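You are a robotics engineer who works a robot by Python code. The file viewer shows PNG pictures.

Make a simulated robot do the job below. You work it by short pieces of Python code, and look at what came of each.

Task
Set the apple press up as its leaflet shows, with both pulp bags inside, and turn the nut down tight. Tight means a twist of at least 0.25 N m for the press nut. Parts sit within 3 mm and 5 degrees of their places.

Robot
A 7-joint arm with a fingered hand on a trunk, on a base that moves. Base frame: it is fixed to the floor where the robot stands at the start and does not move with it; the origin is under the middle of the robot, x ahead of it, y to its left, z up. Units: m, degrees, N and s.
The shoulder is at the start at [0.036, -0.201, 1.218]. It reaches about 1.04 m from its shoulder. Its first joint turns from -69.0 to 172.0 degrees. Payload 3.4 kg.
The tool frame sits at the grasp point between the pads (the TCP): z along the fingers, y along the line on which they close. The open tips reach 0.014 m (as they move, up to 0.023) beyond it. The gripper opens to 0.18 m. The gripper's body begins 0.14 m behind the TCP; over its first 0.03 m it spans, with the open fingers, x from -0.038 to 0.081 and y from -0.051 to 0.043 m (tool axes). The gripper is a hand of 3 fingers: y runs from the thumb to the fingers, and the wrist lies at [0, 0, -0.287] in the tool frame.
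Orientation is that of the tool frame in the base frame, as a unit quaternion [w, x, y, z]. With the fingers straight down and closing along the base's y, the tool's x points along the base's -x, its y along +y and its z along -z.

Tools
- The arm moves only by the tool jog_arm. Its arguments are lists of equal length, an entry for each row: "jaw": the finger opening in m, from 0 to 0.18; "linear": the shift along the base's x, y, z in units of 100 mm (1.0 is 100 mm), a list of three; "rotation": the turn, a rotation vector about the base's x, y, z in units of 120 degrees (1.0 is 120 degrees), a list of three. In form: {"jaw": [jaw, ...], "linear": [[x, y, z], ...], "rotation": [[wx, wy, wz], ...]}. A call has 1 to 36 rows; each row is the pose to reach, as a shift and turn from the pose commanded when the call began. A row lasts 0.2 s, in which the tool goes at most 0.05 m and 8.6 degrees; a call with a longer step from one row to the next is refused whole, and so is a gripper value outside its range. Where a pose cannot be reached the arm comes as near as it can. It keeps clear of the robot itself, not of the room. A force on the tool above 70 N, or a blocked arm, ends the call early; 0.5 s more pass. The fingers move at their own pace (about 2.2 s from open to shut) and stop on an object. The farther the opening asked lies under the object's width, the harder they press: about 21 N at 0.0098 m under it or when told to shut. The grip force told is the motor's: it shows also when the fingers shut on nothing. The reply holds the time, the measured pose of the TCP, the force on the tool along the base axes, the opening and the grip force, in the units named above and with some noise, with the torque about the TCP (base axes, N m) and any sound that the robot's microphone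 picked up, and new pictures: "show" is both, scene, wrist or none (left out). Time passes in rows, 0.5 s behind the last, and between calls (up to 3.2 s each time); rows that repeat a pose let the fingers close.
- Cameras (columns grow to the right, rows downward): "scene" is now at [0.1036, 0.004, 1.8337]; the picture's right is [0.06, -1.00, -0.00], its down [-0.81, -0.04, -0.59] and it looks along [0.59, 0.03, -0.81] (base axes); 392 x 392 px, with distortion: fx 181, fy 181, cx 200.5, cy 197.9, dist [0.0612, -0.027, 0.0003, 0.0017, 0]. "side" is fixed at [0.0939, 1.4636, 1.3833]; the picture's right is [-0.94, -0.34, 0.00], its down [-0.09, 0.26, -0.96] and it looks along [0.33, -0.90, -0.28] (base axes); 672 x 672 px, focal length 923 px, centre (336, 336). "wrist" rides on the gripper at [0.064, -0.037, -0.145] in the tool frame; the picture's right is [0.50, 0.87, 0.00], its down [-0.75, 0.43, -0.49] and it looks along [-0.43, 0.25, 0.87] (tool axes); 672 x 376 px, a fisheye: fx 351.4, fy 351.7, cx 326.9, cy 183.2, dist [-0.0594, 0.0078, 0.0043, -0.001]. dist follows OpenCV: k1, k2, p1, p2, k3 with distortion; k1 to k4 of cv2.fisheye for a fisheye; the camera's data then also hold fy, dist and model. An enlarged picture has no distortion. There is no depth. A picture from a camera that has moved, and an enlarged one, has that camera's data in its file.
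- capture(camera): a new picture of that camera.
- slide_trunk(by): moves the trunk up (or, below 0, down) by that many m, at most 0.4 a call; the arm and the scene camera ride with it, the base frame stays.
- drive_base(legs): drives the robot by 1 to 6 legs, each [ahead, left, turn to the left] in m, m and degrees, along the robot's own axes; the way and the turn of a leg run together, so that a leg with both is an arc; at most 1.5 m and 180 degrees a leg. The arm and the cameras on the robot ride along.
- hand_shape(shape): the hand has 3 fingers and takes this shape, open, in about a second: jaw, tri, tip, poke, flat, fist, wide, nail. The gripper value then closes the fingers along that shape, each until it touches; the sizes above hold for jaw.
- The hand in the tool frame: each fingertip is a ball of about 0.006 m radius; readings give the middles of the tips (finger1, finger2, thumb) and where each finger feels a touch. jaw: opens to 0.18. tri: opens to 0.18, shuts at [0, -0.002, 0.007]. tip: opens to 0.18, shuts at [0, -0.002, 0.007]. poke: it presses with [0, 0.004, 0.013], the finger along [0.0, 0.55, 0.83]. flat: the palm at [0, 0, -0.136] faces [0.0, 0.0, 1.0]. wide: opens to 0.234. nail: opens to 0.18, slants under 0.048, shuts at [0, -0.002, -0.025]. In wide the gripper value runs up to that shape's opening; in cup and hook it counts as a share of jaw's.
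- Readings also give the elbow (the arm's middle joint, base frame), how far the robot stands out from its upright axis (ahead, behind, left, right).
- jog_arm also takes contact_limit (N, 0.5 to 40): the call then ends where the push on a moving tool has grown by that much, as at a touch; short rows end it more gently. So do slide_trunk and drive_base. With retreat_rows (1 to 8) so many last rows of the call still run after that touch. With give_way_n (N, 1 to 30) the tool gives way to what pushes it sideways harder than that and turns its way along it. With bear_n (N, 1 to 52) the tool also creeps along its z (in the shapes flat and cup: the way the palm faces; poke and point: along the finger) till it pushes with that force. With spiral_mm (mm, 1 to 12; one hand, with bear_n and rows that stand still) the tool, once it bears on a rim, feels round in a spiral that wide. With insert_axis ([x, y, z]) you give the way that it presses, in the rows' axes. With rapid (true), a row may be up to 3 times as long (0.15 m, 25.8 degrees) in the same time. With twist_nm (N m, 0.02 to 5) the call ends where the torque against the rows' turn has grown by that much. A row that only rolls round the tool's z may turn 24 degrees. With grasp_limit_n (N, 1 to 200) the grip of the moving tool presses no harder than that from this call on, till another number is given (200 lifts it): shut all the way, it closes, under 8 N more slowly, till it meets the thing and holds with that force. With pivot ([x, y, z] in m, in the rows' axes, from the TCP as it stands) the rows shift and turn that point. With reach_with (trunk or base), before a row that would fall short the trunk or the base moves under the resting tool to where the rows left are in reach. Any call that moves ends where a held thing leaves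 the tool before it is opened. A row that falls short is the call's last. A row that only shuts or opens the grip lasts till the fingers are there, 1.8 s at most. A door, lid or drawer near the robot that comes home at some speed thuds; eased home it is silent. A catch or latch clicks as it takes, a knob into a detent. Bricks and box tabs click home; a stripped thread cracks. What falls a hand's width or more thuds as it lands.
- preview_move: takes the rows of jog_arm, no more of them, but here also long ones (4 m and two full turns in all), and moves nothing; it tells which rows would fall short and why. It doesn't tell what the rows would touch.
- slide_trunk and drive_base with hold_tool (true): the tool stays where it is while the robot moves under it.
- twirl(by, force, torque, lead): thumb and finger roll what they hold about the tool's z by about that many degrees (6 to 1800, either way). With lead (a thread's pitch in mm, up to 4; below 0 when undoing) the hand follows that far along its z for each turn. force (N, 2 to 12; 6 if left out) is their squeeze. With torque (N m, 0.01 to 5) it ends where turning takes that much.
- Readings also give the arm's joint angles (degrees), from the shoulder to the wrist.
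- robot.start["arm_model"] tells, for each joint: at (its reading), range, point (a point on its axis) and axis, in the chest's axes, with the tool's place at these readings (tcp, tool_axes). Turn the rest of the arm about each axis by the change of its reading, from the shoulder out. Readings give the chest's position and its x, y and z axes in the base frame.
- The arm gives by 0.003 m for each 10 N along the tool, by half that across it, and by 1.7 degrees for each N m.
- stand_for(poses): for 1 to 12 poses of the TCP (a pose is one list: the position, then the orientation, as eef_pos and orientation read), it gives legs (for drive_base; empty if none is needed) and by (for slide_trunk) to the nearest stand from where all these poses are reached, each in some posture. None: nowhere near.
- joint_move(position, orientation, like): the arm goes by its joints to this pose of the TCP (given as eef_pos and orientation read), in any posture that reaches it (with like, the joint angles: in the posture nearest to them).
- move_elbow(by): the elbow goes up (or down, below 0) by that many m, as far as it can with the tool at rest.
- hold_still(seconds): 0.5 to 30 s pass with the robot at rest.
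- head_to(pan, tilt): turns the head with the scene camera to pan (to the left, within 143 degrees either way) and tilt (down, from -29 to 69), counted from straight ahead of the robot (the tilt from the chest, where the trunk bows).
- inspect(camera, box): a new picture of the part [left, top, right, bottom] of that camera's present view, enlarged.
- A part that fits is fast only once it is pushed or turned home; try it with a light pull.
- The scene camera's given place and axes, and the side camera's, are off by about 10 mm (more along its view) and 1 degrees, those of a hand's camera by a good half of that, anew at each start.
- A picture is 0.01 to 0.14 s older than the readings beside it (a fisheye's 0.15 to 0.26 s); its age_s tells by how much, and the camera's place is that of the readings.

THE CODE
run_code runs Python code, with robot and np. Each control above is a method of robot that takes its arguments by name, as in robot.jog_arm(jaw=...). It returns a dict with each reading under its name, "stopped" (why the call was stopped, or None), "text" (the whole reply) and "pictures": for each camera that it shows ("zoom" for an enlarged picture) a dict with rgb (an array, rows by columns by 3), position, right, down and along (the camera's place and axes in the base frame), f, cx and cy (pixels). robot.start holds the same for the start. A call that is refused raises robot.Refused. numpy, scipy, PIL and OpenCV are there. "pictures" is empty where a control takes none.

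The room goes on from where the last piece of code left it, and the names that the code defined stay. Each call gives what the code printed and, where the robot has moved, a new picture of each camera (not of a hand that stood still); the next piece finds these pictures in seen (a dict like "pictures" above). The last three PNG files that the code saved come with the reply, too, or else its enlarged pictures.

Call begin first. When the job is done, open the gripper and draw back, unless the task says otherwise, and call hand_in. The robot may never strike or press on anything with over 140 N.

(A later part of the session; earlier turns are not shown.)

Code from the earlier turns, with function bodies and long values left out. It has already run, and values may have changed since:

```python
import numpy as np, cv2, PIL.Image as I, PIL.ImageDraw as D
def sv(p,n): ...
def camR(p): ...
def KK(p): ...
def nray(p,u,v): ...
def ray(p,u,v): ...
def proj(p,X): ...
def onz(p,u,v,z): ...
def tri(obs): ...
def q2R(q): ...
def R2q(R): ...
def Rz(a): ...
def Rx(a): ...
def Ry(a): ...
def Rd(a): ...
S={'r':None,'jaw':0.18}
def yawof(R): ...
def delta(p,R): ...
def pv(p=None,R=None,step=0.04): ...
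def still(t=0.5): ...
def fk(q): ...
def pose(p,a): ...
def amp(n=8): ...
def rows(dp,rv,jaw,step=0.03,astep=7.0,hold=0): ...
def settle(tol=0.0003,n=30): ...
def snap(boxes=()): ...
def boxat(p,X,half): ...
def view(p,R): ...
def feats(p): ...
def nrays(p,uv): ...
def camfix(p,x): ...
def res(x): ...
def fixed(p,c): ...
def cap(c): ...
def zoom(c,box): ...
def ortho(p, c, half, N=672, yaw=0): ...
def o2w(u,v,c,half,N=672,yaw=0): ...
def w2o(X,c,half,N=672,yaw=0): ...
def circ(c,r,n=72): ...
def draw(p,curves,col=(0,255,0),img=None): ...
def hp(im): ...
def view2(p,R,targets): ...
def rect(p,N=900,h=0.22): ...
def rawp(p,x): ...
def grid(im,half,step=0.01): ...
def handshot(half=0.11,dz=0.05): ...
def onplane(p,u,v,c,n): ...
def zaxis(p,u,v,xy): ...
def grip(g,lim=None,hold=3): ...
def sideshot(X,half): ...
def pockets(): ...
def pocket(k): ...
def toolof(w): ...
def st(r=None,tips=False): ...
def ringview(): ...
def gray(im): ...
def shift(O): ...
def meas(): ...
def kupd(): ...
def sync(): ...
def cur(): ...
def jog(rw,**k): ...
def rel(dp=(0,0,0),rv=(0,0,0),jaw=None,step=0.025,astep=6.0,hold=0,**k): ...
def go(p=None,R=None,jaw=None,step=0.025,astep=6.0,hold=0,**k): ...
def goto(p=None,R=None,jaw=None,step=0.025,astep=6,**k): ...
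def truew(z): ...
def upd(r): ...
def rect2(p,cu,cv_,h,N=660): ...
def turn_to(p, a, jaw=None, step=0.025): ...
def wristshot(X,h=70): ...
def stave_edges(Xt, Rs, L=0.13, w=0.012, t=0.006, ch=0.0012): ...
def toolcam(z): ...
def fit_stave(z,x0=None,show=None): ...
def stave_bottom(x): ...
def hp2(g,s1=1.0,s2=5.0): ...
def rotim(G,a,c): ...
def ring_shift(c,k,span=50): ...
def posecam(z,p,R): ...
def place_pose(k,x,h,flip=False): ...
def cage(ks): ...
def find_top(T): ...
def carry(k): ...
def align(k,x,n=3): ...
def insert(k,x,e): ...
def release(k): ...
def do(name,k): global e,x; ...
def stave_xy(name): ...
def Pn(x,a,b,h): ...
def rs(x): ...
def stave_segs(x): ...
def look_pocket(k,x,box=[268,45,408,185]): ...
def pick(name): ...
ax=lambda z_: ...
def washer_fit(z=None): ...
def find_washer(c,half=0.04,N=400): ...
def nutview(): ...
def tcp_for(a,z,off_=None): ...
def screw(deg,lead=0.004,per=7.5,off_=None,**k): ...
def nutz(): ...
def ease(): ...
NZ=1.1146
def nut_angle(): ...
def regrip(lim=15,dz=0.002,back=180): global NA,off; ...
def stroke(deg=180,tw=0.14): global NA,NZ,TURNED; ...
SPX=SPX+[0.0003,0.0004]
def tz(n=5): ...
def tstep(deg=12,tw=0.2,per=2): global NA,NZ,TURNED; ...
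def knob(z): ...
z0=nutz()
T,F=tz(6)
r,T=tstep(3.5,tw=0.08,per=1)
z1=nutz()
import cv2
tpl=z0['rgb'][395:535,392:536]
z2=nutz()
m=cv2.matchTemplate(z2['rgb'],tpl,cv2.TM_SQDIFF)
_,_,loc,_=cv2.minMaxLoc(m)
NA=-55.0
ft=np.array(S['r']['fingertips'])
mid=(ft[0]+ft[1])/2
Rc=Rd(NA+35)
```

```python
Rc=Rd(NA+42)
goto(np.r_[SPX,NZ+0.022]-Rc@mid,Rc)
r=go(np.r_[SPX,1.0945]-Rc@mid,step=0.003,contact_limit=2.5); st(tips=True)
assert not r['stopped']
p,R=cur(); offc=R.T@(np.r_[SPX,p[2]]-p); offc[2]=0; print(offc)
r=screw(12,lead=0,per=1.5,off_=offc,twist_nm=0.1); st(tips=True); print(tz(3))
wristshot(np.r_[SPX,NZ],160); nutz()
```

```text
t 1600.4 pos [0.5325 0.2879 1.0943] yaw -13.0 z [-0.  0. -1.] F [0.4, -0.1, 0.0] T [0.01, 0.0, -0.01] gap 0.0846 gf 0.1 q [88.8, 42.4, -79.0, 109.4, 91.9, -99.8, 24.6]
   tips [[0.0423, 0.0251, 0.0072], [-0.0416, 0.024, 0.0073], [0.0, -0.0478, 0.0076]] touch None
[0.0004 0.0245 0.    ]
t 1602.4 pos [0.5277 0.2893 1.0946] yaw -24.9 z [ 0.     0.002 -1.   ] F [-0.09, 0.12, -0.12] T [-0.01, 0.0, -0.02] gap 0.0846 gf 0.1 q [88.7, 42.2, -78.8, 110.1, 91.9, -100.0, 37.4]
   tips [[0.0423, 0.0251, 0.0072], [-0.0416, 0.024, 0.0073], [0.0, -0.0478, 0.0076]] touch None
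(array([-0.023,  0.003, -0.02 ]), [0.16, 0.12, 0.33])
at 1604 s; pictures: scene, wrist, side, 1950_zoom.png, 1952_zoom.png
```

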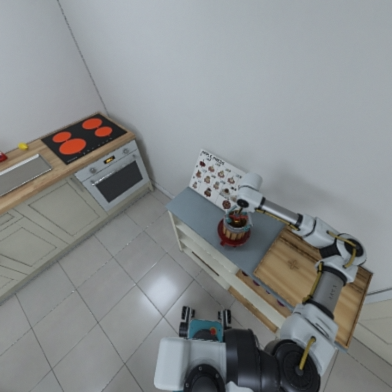

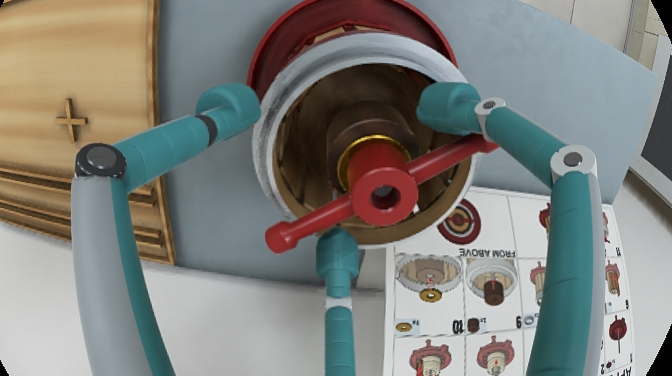

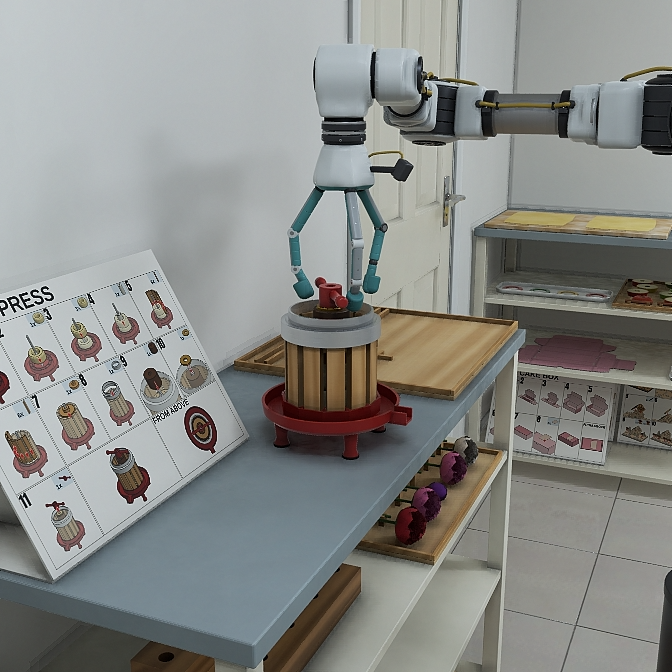

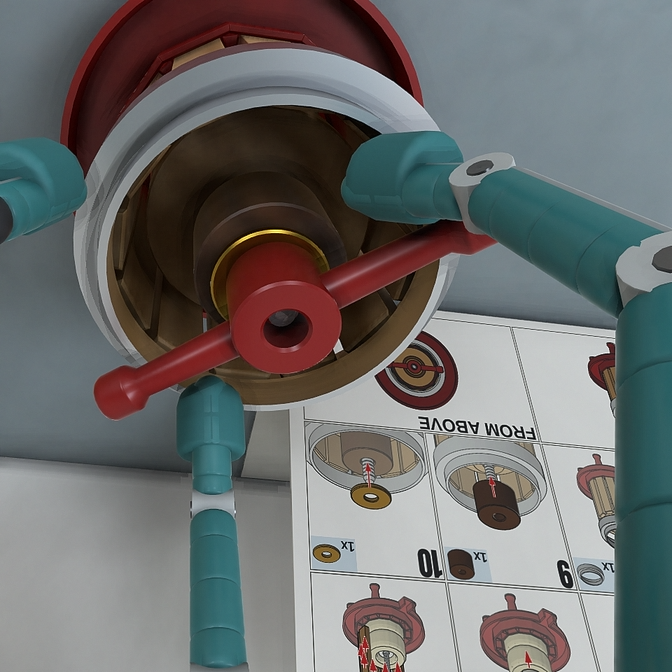

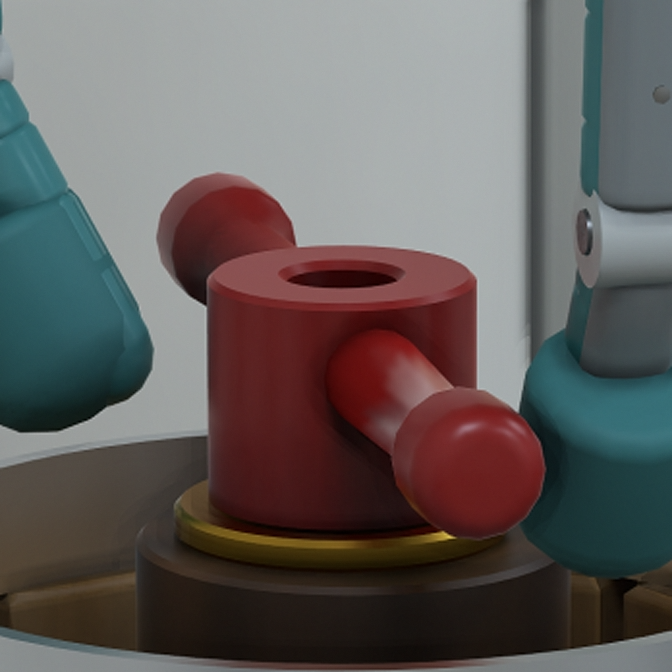

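```python
tpl2=z2['rgb'][185:250,160:290]
def kshift():
    z=nutz(); m=cv2.matchTemplate(z['rgb'],z2['rgb'][395:535,400:520],cv2.TM_SQDIFF); _,_,loc,_=cv2.minMaxLoc(m); return loc[0]-400,loc[1]-395
def axT(n=4):
    T=[];Fs=[]
    for i in range(n):
        r=robot.hold_still(seconds=0.5); T.append(r['torque']); Fs.append(r['mean force'])
    T=np.mean(T,0); F=np.mean(Fs,0); d=np.array(r['eef_pos'][:2])-SPX
    return T[2]+d[0]*F[1]-d[1]*F[0],np.round(F,1),r.get('touch')
for i in range(10):
    r=screw(2,lead=0,per=1,off_=offc,twist_nm=0.15)
    t,F,tc=axT(3); print('yaw %.1f'%yawof(cur()[1]),'Tax %.3f'%t,F,tc,kshift())
    if t>0.2 or np.linalg.norm(F)>5: break
wristshot(np.r_[SPX,NZ],160)
```

```text
yaw -27.0 Tax -0.010 [-0.1  0.1  0.2] None (-1, 0)
yaw -28.9 Tax -0.014 [ 0.   0.1 -0.1] None (-1, 0)
yaw -30.9 Tax -0.011 [0.1 0.1 0. ] None (0, 0)
yaw -32.8 Tax 0.003 [0.  0.1 0.2] None (0, 0)
yaw -35.2 Tax 0.012 [-0.1  0.2 -0.3] None (0, 0)
yaw -37.2 Tax 0.006 [-0.3  0.1  0.3] None (0, 0)
yaw -39.0 Tax 0.032 [-0.9 -0.8  0.1] [[0.0467, 0.0334, -0.0028], None, None] (-1, 1)
yaw -40.9 Tax 0.171 [-2.4 -2.7  0.8] [[0.0487, 0.0332, -0.0041], None, None] (-2, 1)
yaw -42.5 Tax 0.276 [-2.7 -3.6  0.9] [[0.0513, 0.0322, -0.0039], [-0.044, 0.0211, 0.0007], None] (-6, 2)
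at 1627 s; pictures: scene, wrist, side, 2009_zoom.png, 2016_zoom.png, 2017_zoom.png
```

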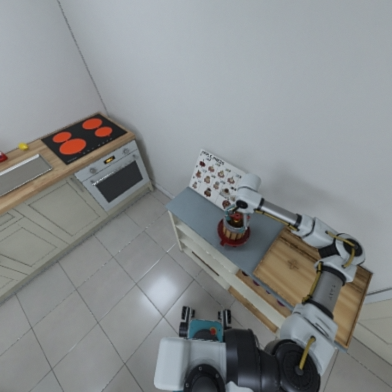

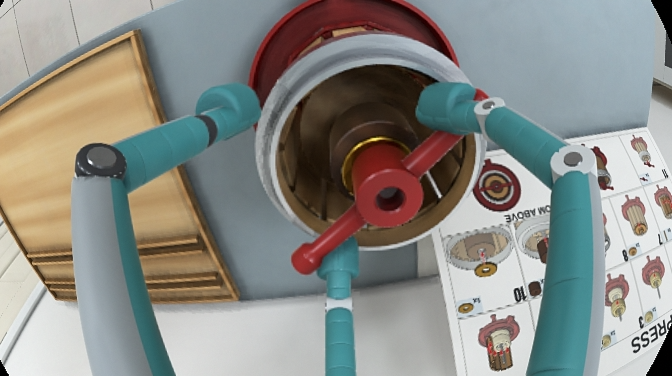

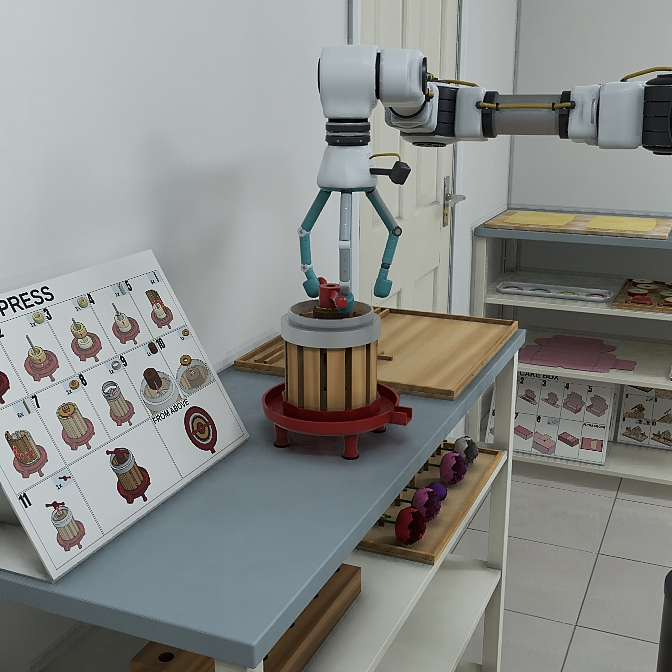

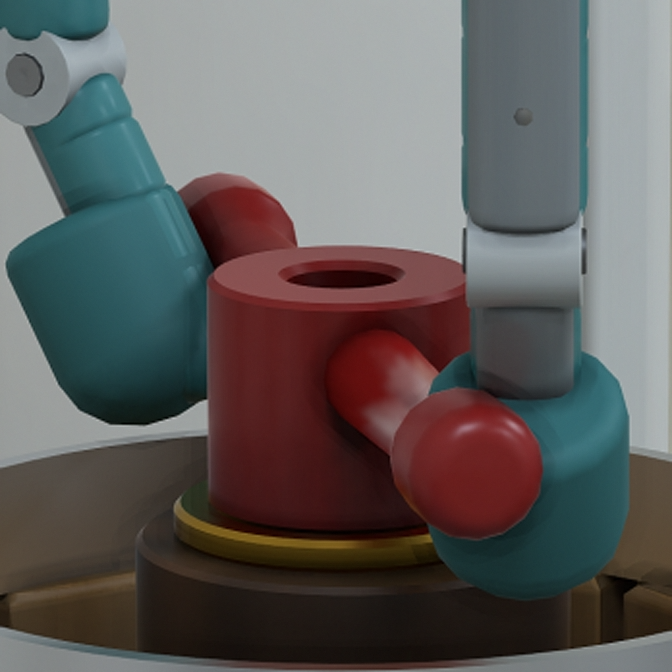

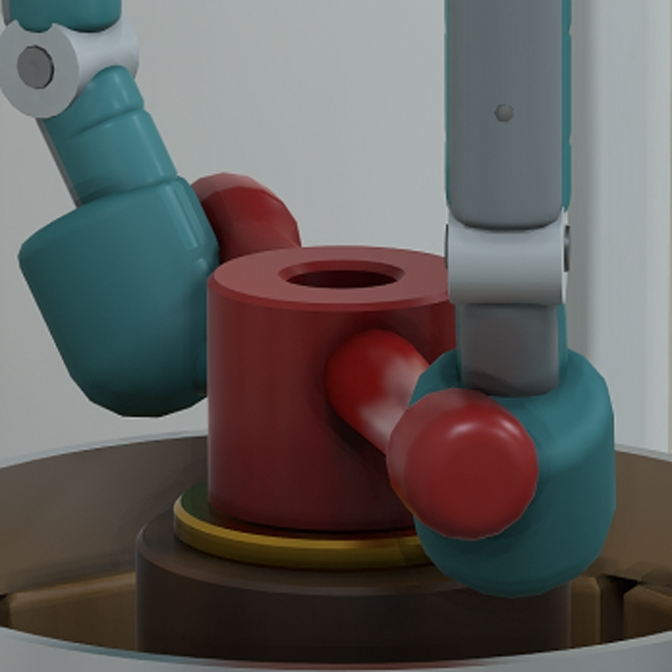

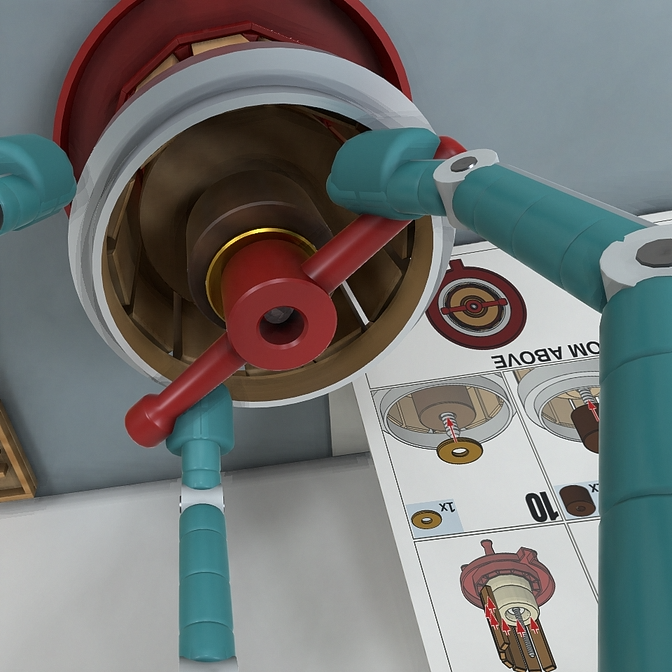

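```python
for i in range(3):
    r=screw(0.8,lead=0,per=0.8,off_=offc,twist_nm=0.15)
    t,F,tc=axT(5); print('yaw %.1f'%yawof(cur()[1]),'Tax %.3f'%t,F,kshift())
    if t>0.35 or np.linalg.norm(F)>7: break
r=screw(-14,lead=0,per=2,off_=offc)
t,F,tc=axT(3); print('released: yaw %.1f'%yawof(cur()[1]),'Tax %.3f'%t,F,tc,kshift())
```

```text
yaw -43.2 Tax 0.363 [-2.9 -5.   1.5] (-10, 2)
released: yaw -29.5 Tax -0.002 [ 0.  -0.1 -0.2] None (-6, 1)
at 1633 s; pictures: scene, wrist, side, 2027_zoom.png, 2034_zoom.png
```

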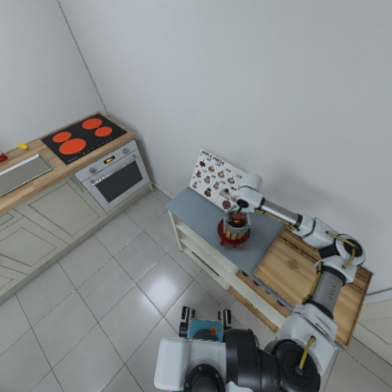

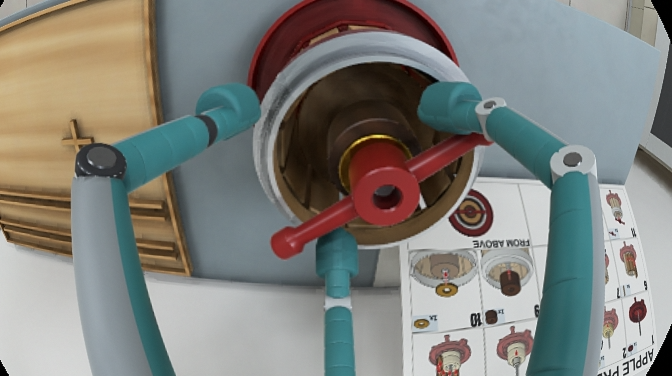

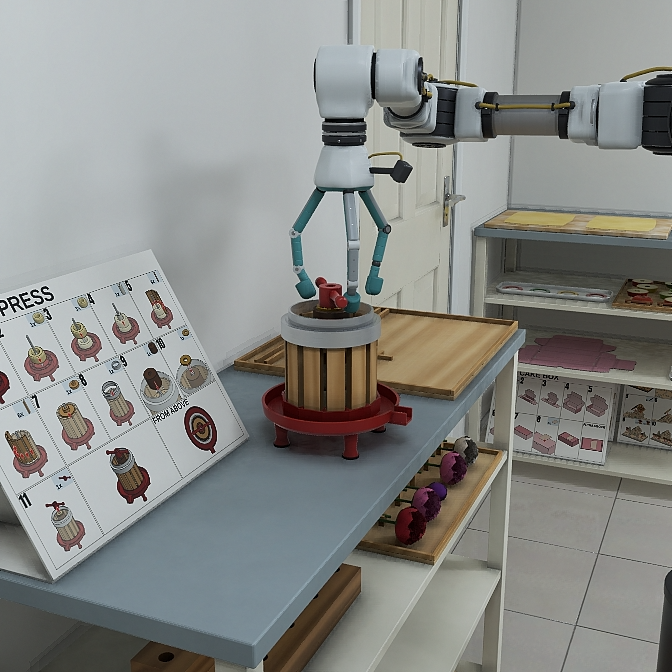

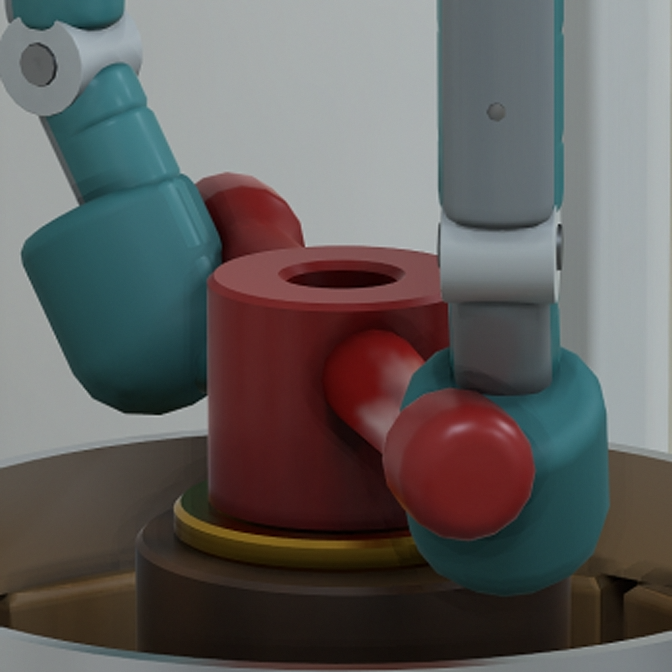

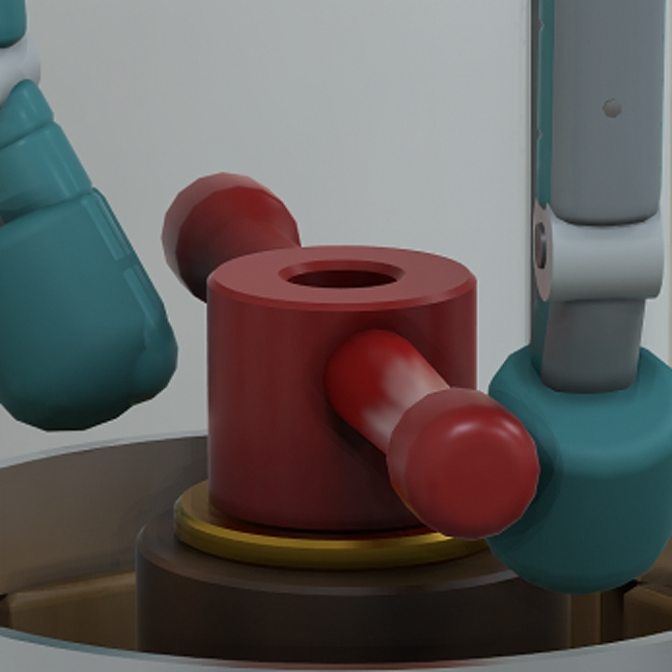

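```python
r=rel([0,0,0.05],step=0.005); r=rel([0,0,0.05],step=0.01); st()
print(kshift())
zt=wristshot(np.r_[SPX,1.06],130)
robot.hold_still(seconds=10); print(kshift())
za=sideshot(np.r_[SPX,0.995],0.135)
sv(np.hstack([zt['rgb'],za['rgb']]),'a.png')
```

```text
t 1637.4 pos [0.5262 0.289  1.1932] yaw -29.6 z [ 0.     0.001 -1.   ] F [0.0, -1.1, -0.7] T [0.01, 0.01, -0.02] gap 0.0842 gf 0.1 q [103.1, 40.6, -82.1, 105.5, 103.6, -102.9, 41.4]
(-5, 1)
(-5, 1)
at 1647 s; pictures: scene, wrist, side, a.png
```

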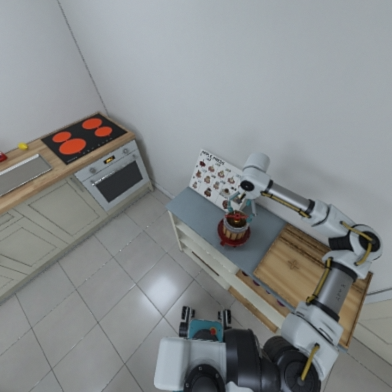

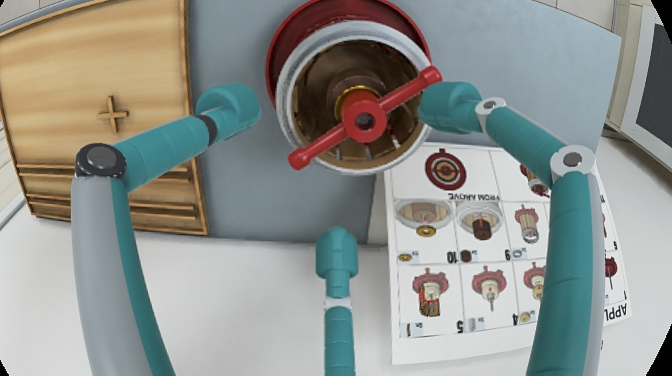

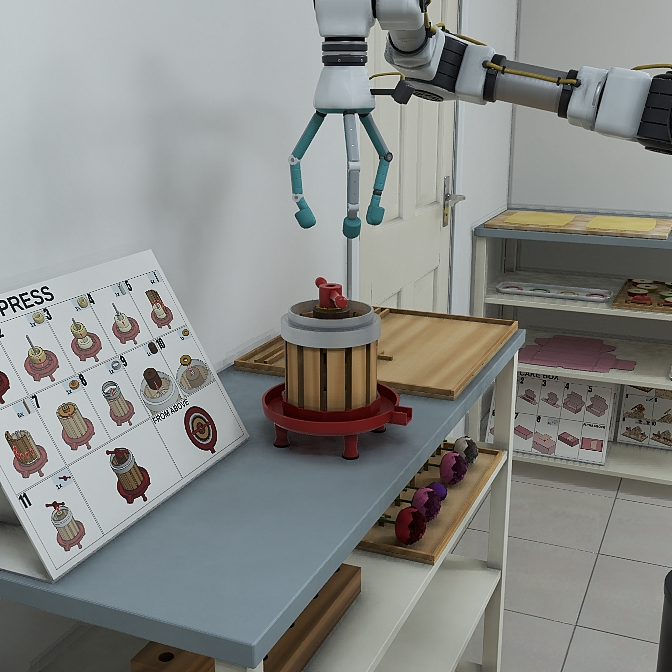

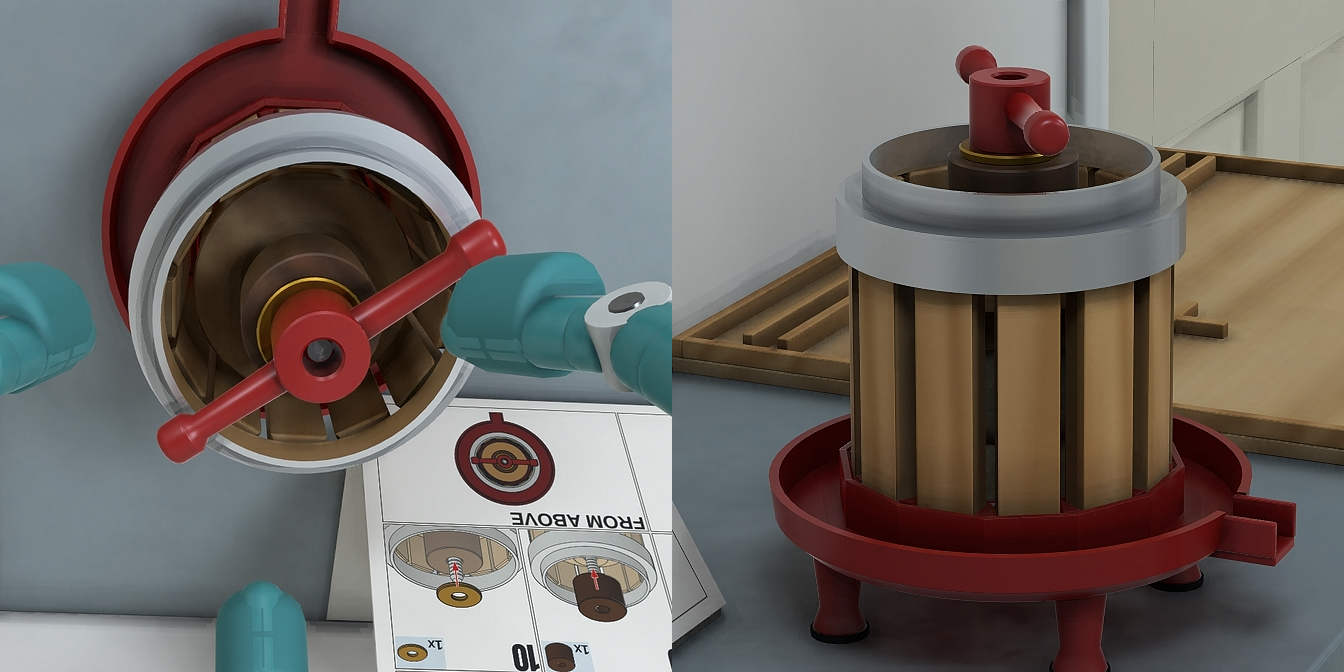

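```python
r=rel([-0.06,-0.16,0.02],step=0.015); r=grip(0.18,hold=3); st()
a=robot.inspect(camera='side',box=[0,245,260,585])['pictures']['zoom']['rgb']
b=robot.inspect(camera='side',box=[30,400,240,570])['pictures']['zoom']['rgb']
za=sideshot(np.r_[SPX,0.995],0.135)
print(kshift())
sv(a,'a.png'); sv(b,'b.png'); sv(za['rgb'],'c.png')
```

```text
t 1653.6 pos [0.4661 0.1292 1.2135] yaw -29.6 z [ 0.     0.001 -1.   ] F [-0.05, 0.17, 0.03] T [-0.03, 0.0, -0.03] gap 0.1798 gf 0.0 q [107.7, 63.5, -76.8, 130.0, 114.9, -106.5, 45.2]
(-5, 1)
at 1654 s; pictures: scene, wrist, side, a.png, b.png, c.png
```

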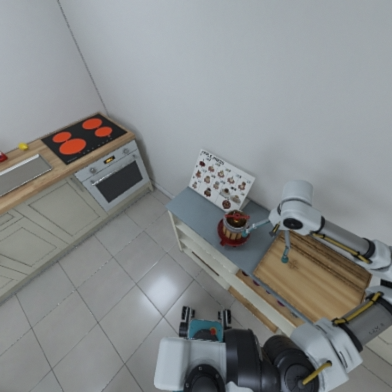

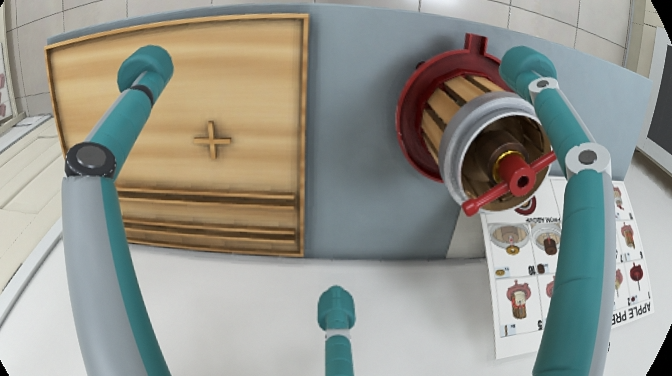

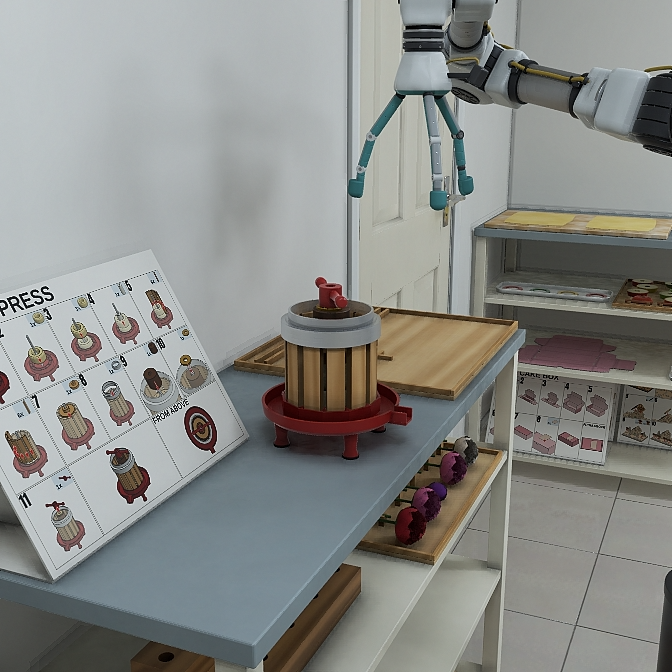

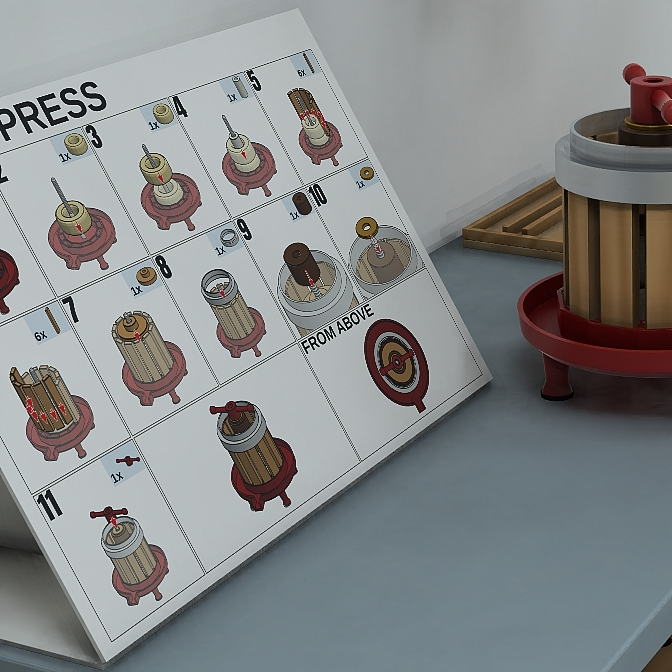

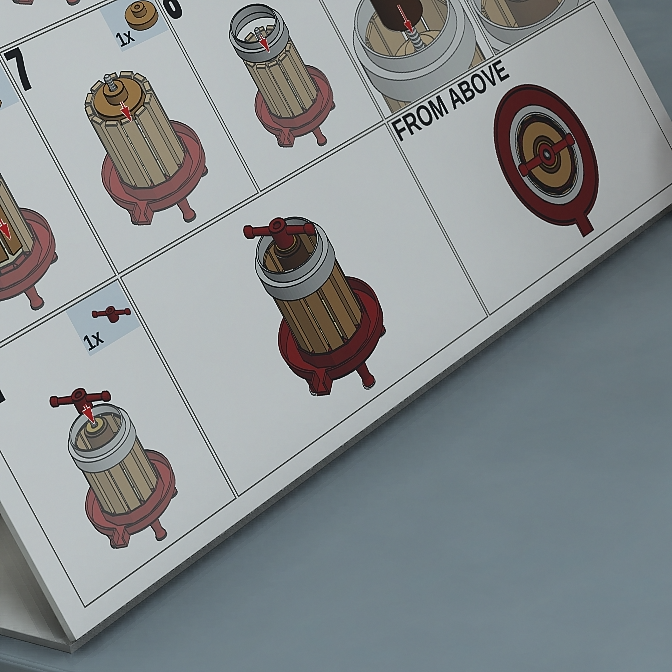

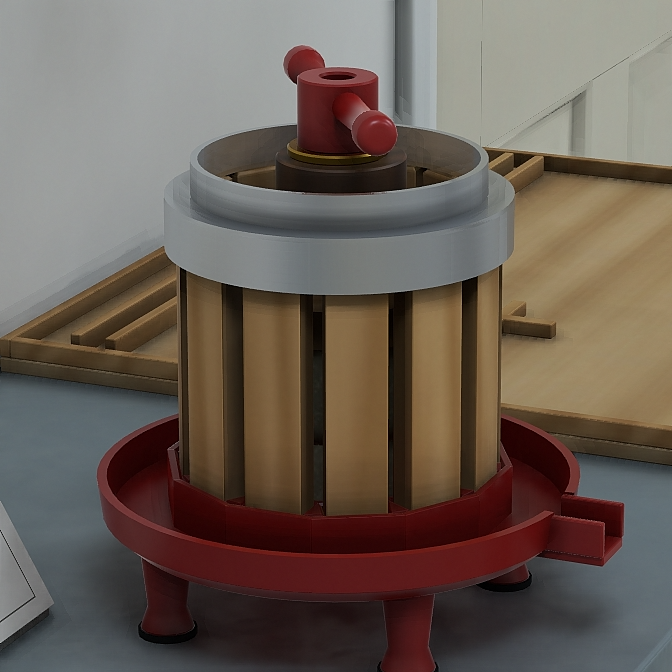

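Request:
hand_in()

```text
Handed in.
```

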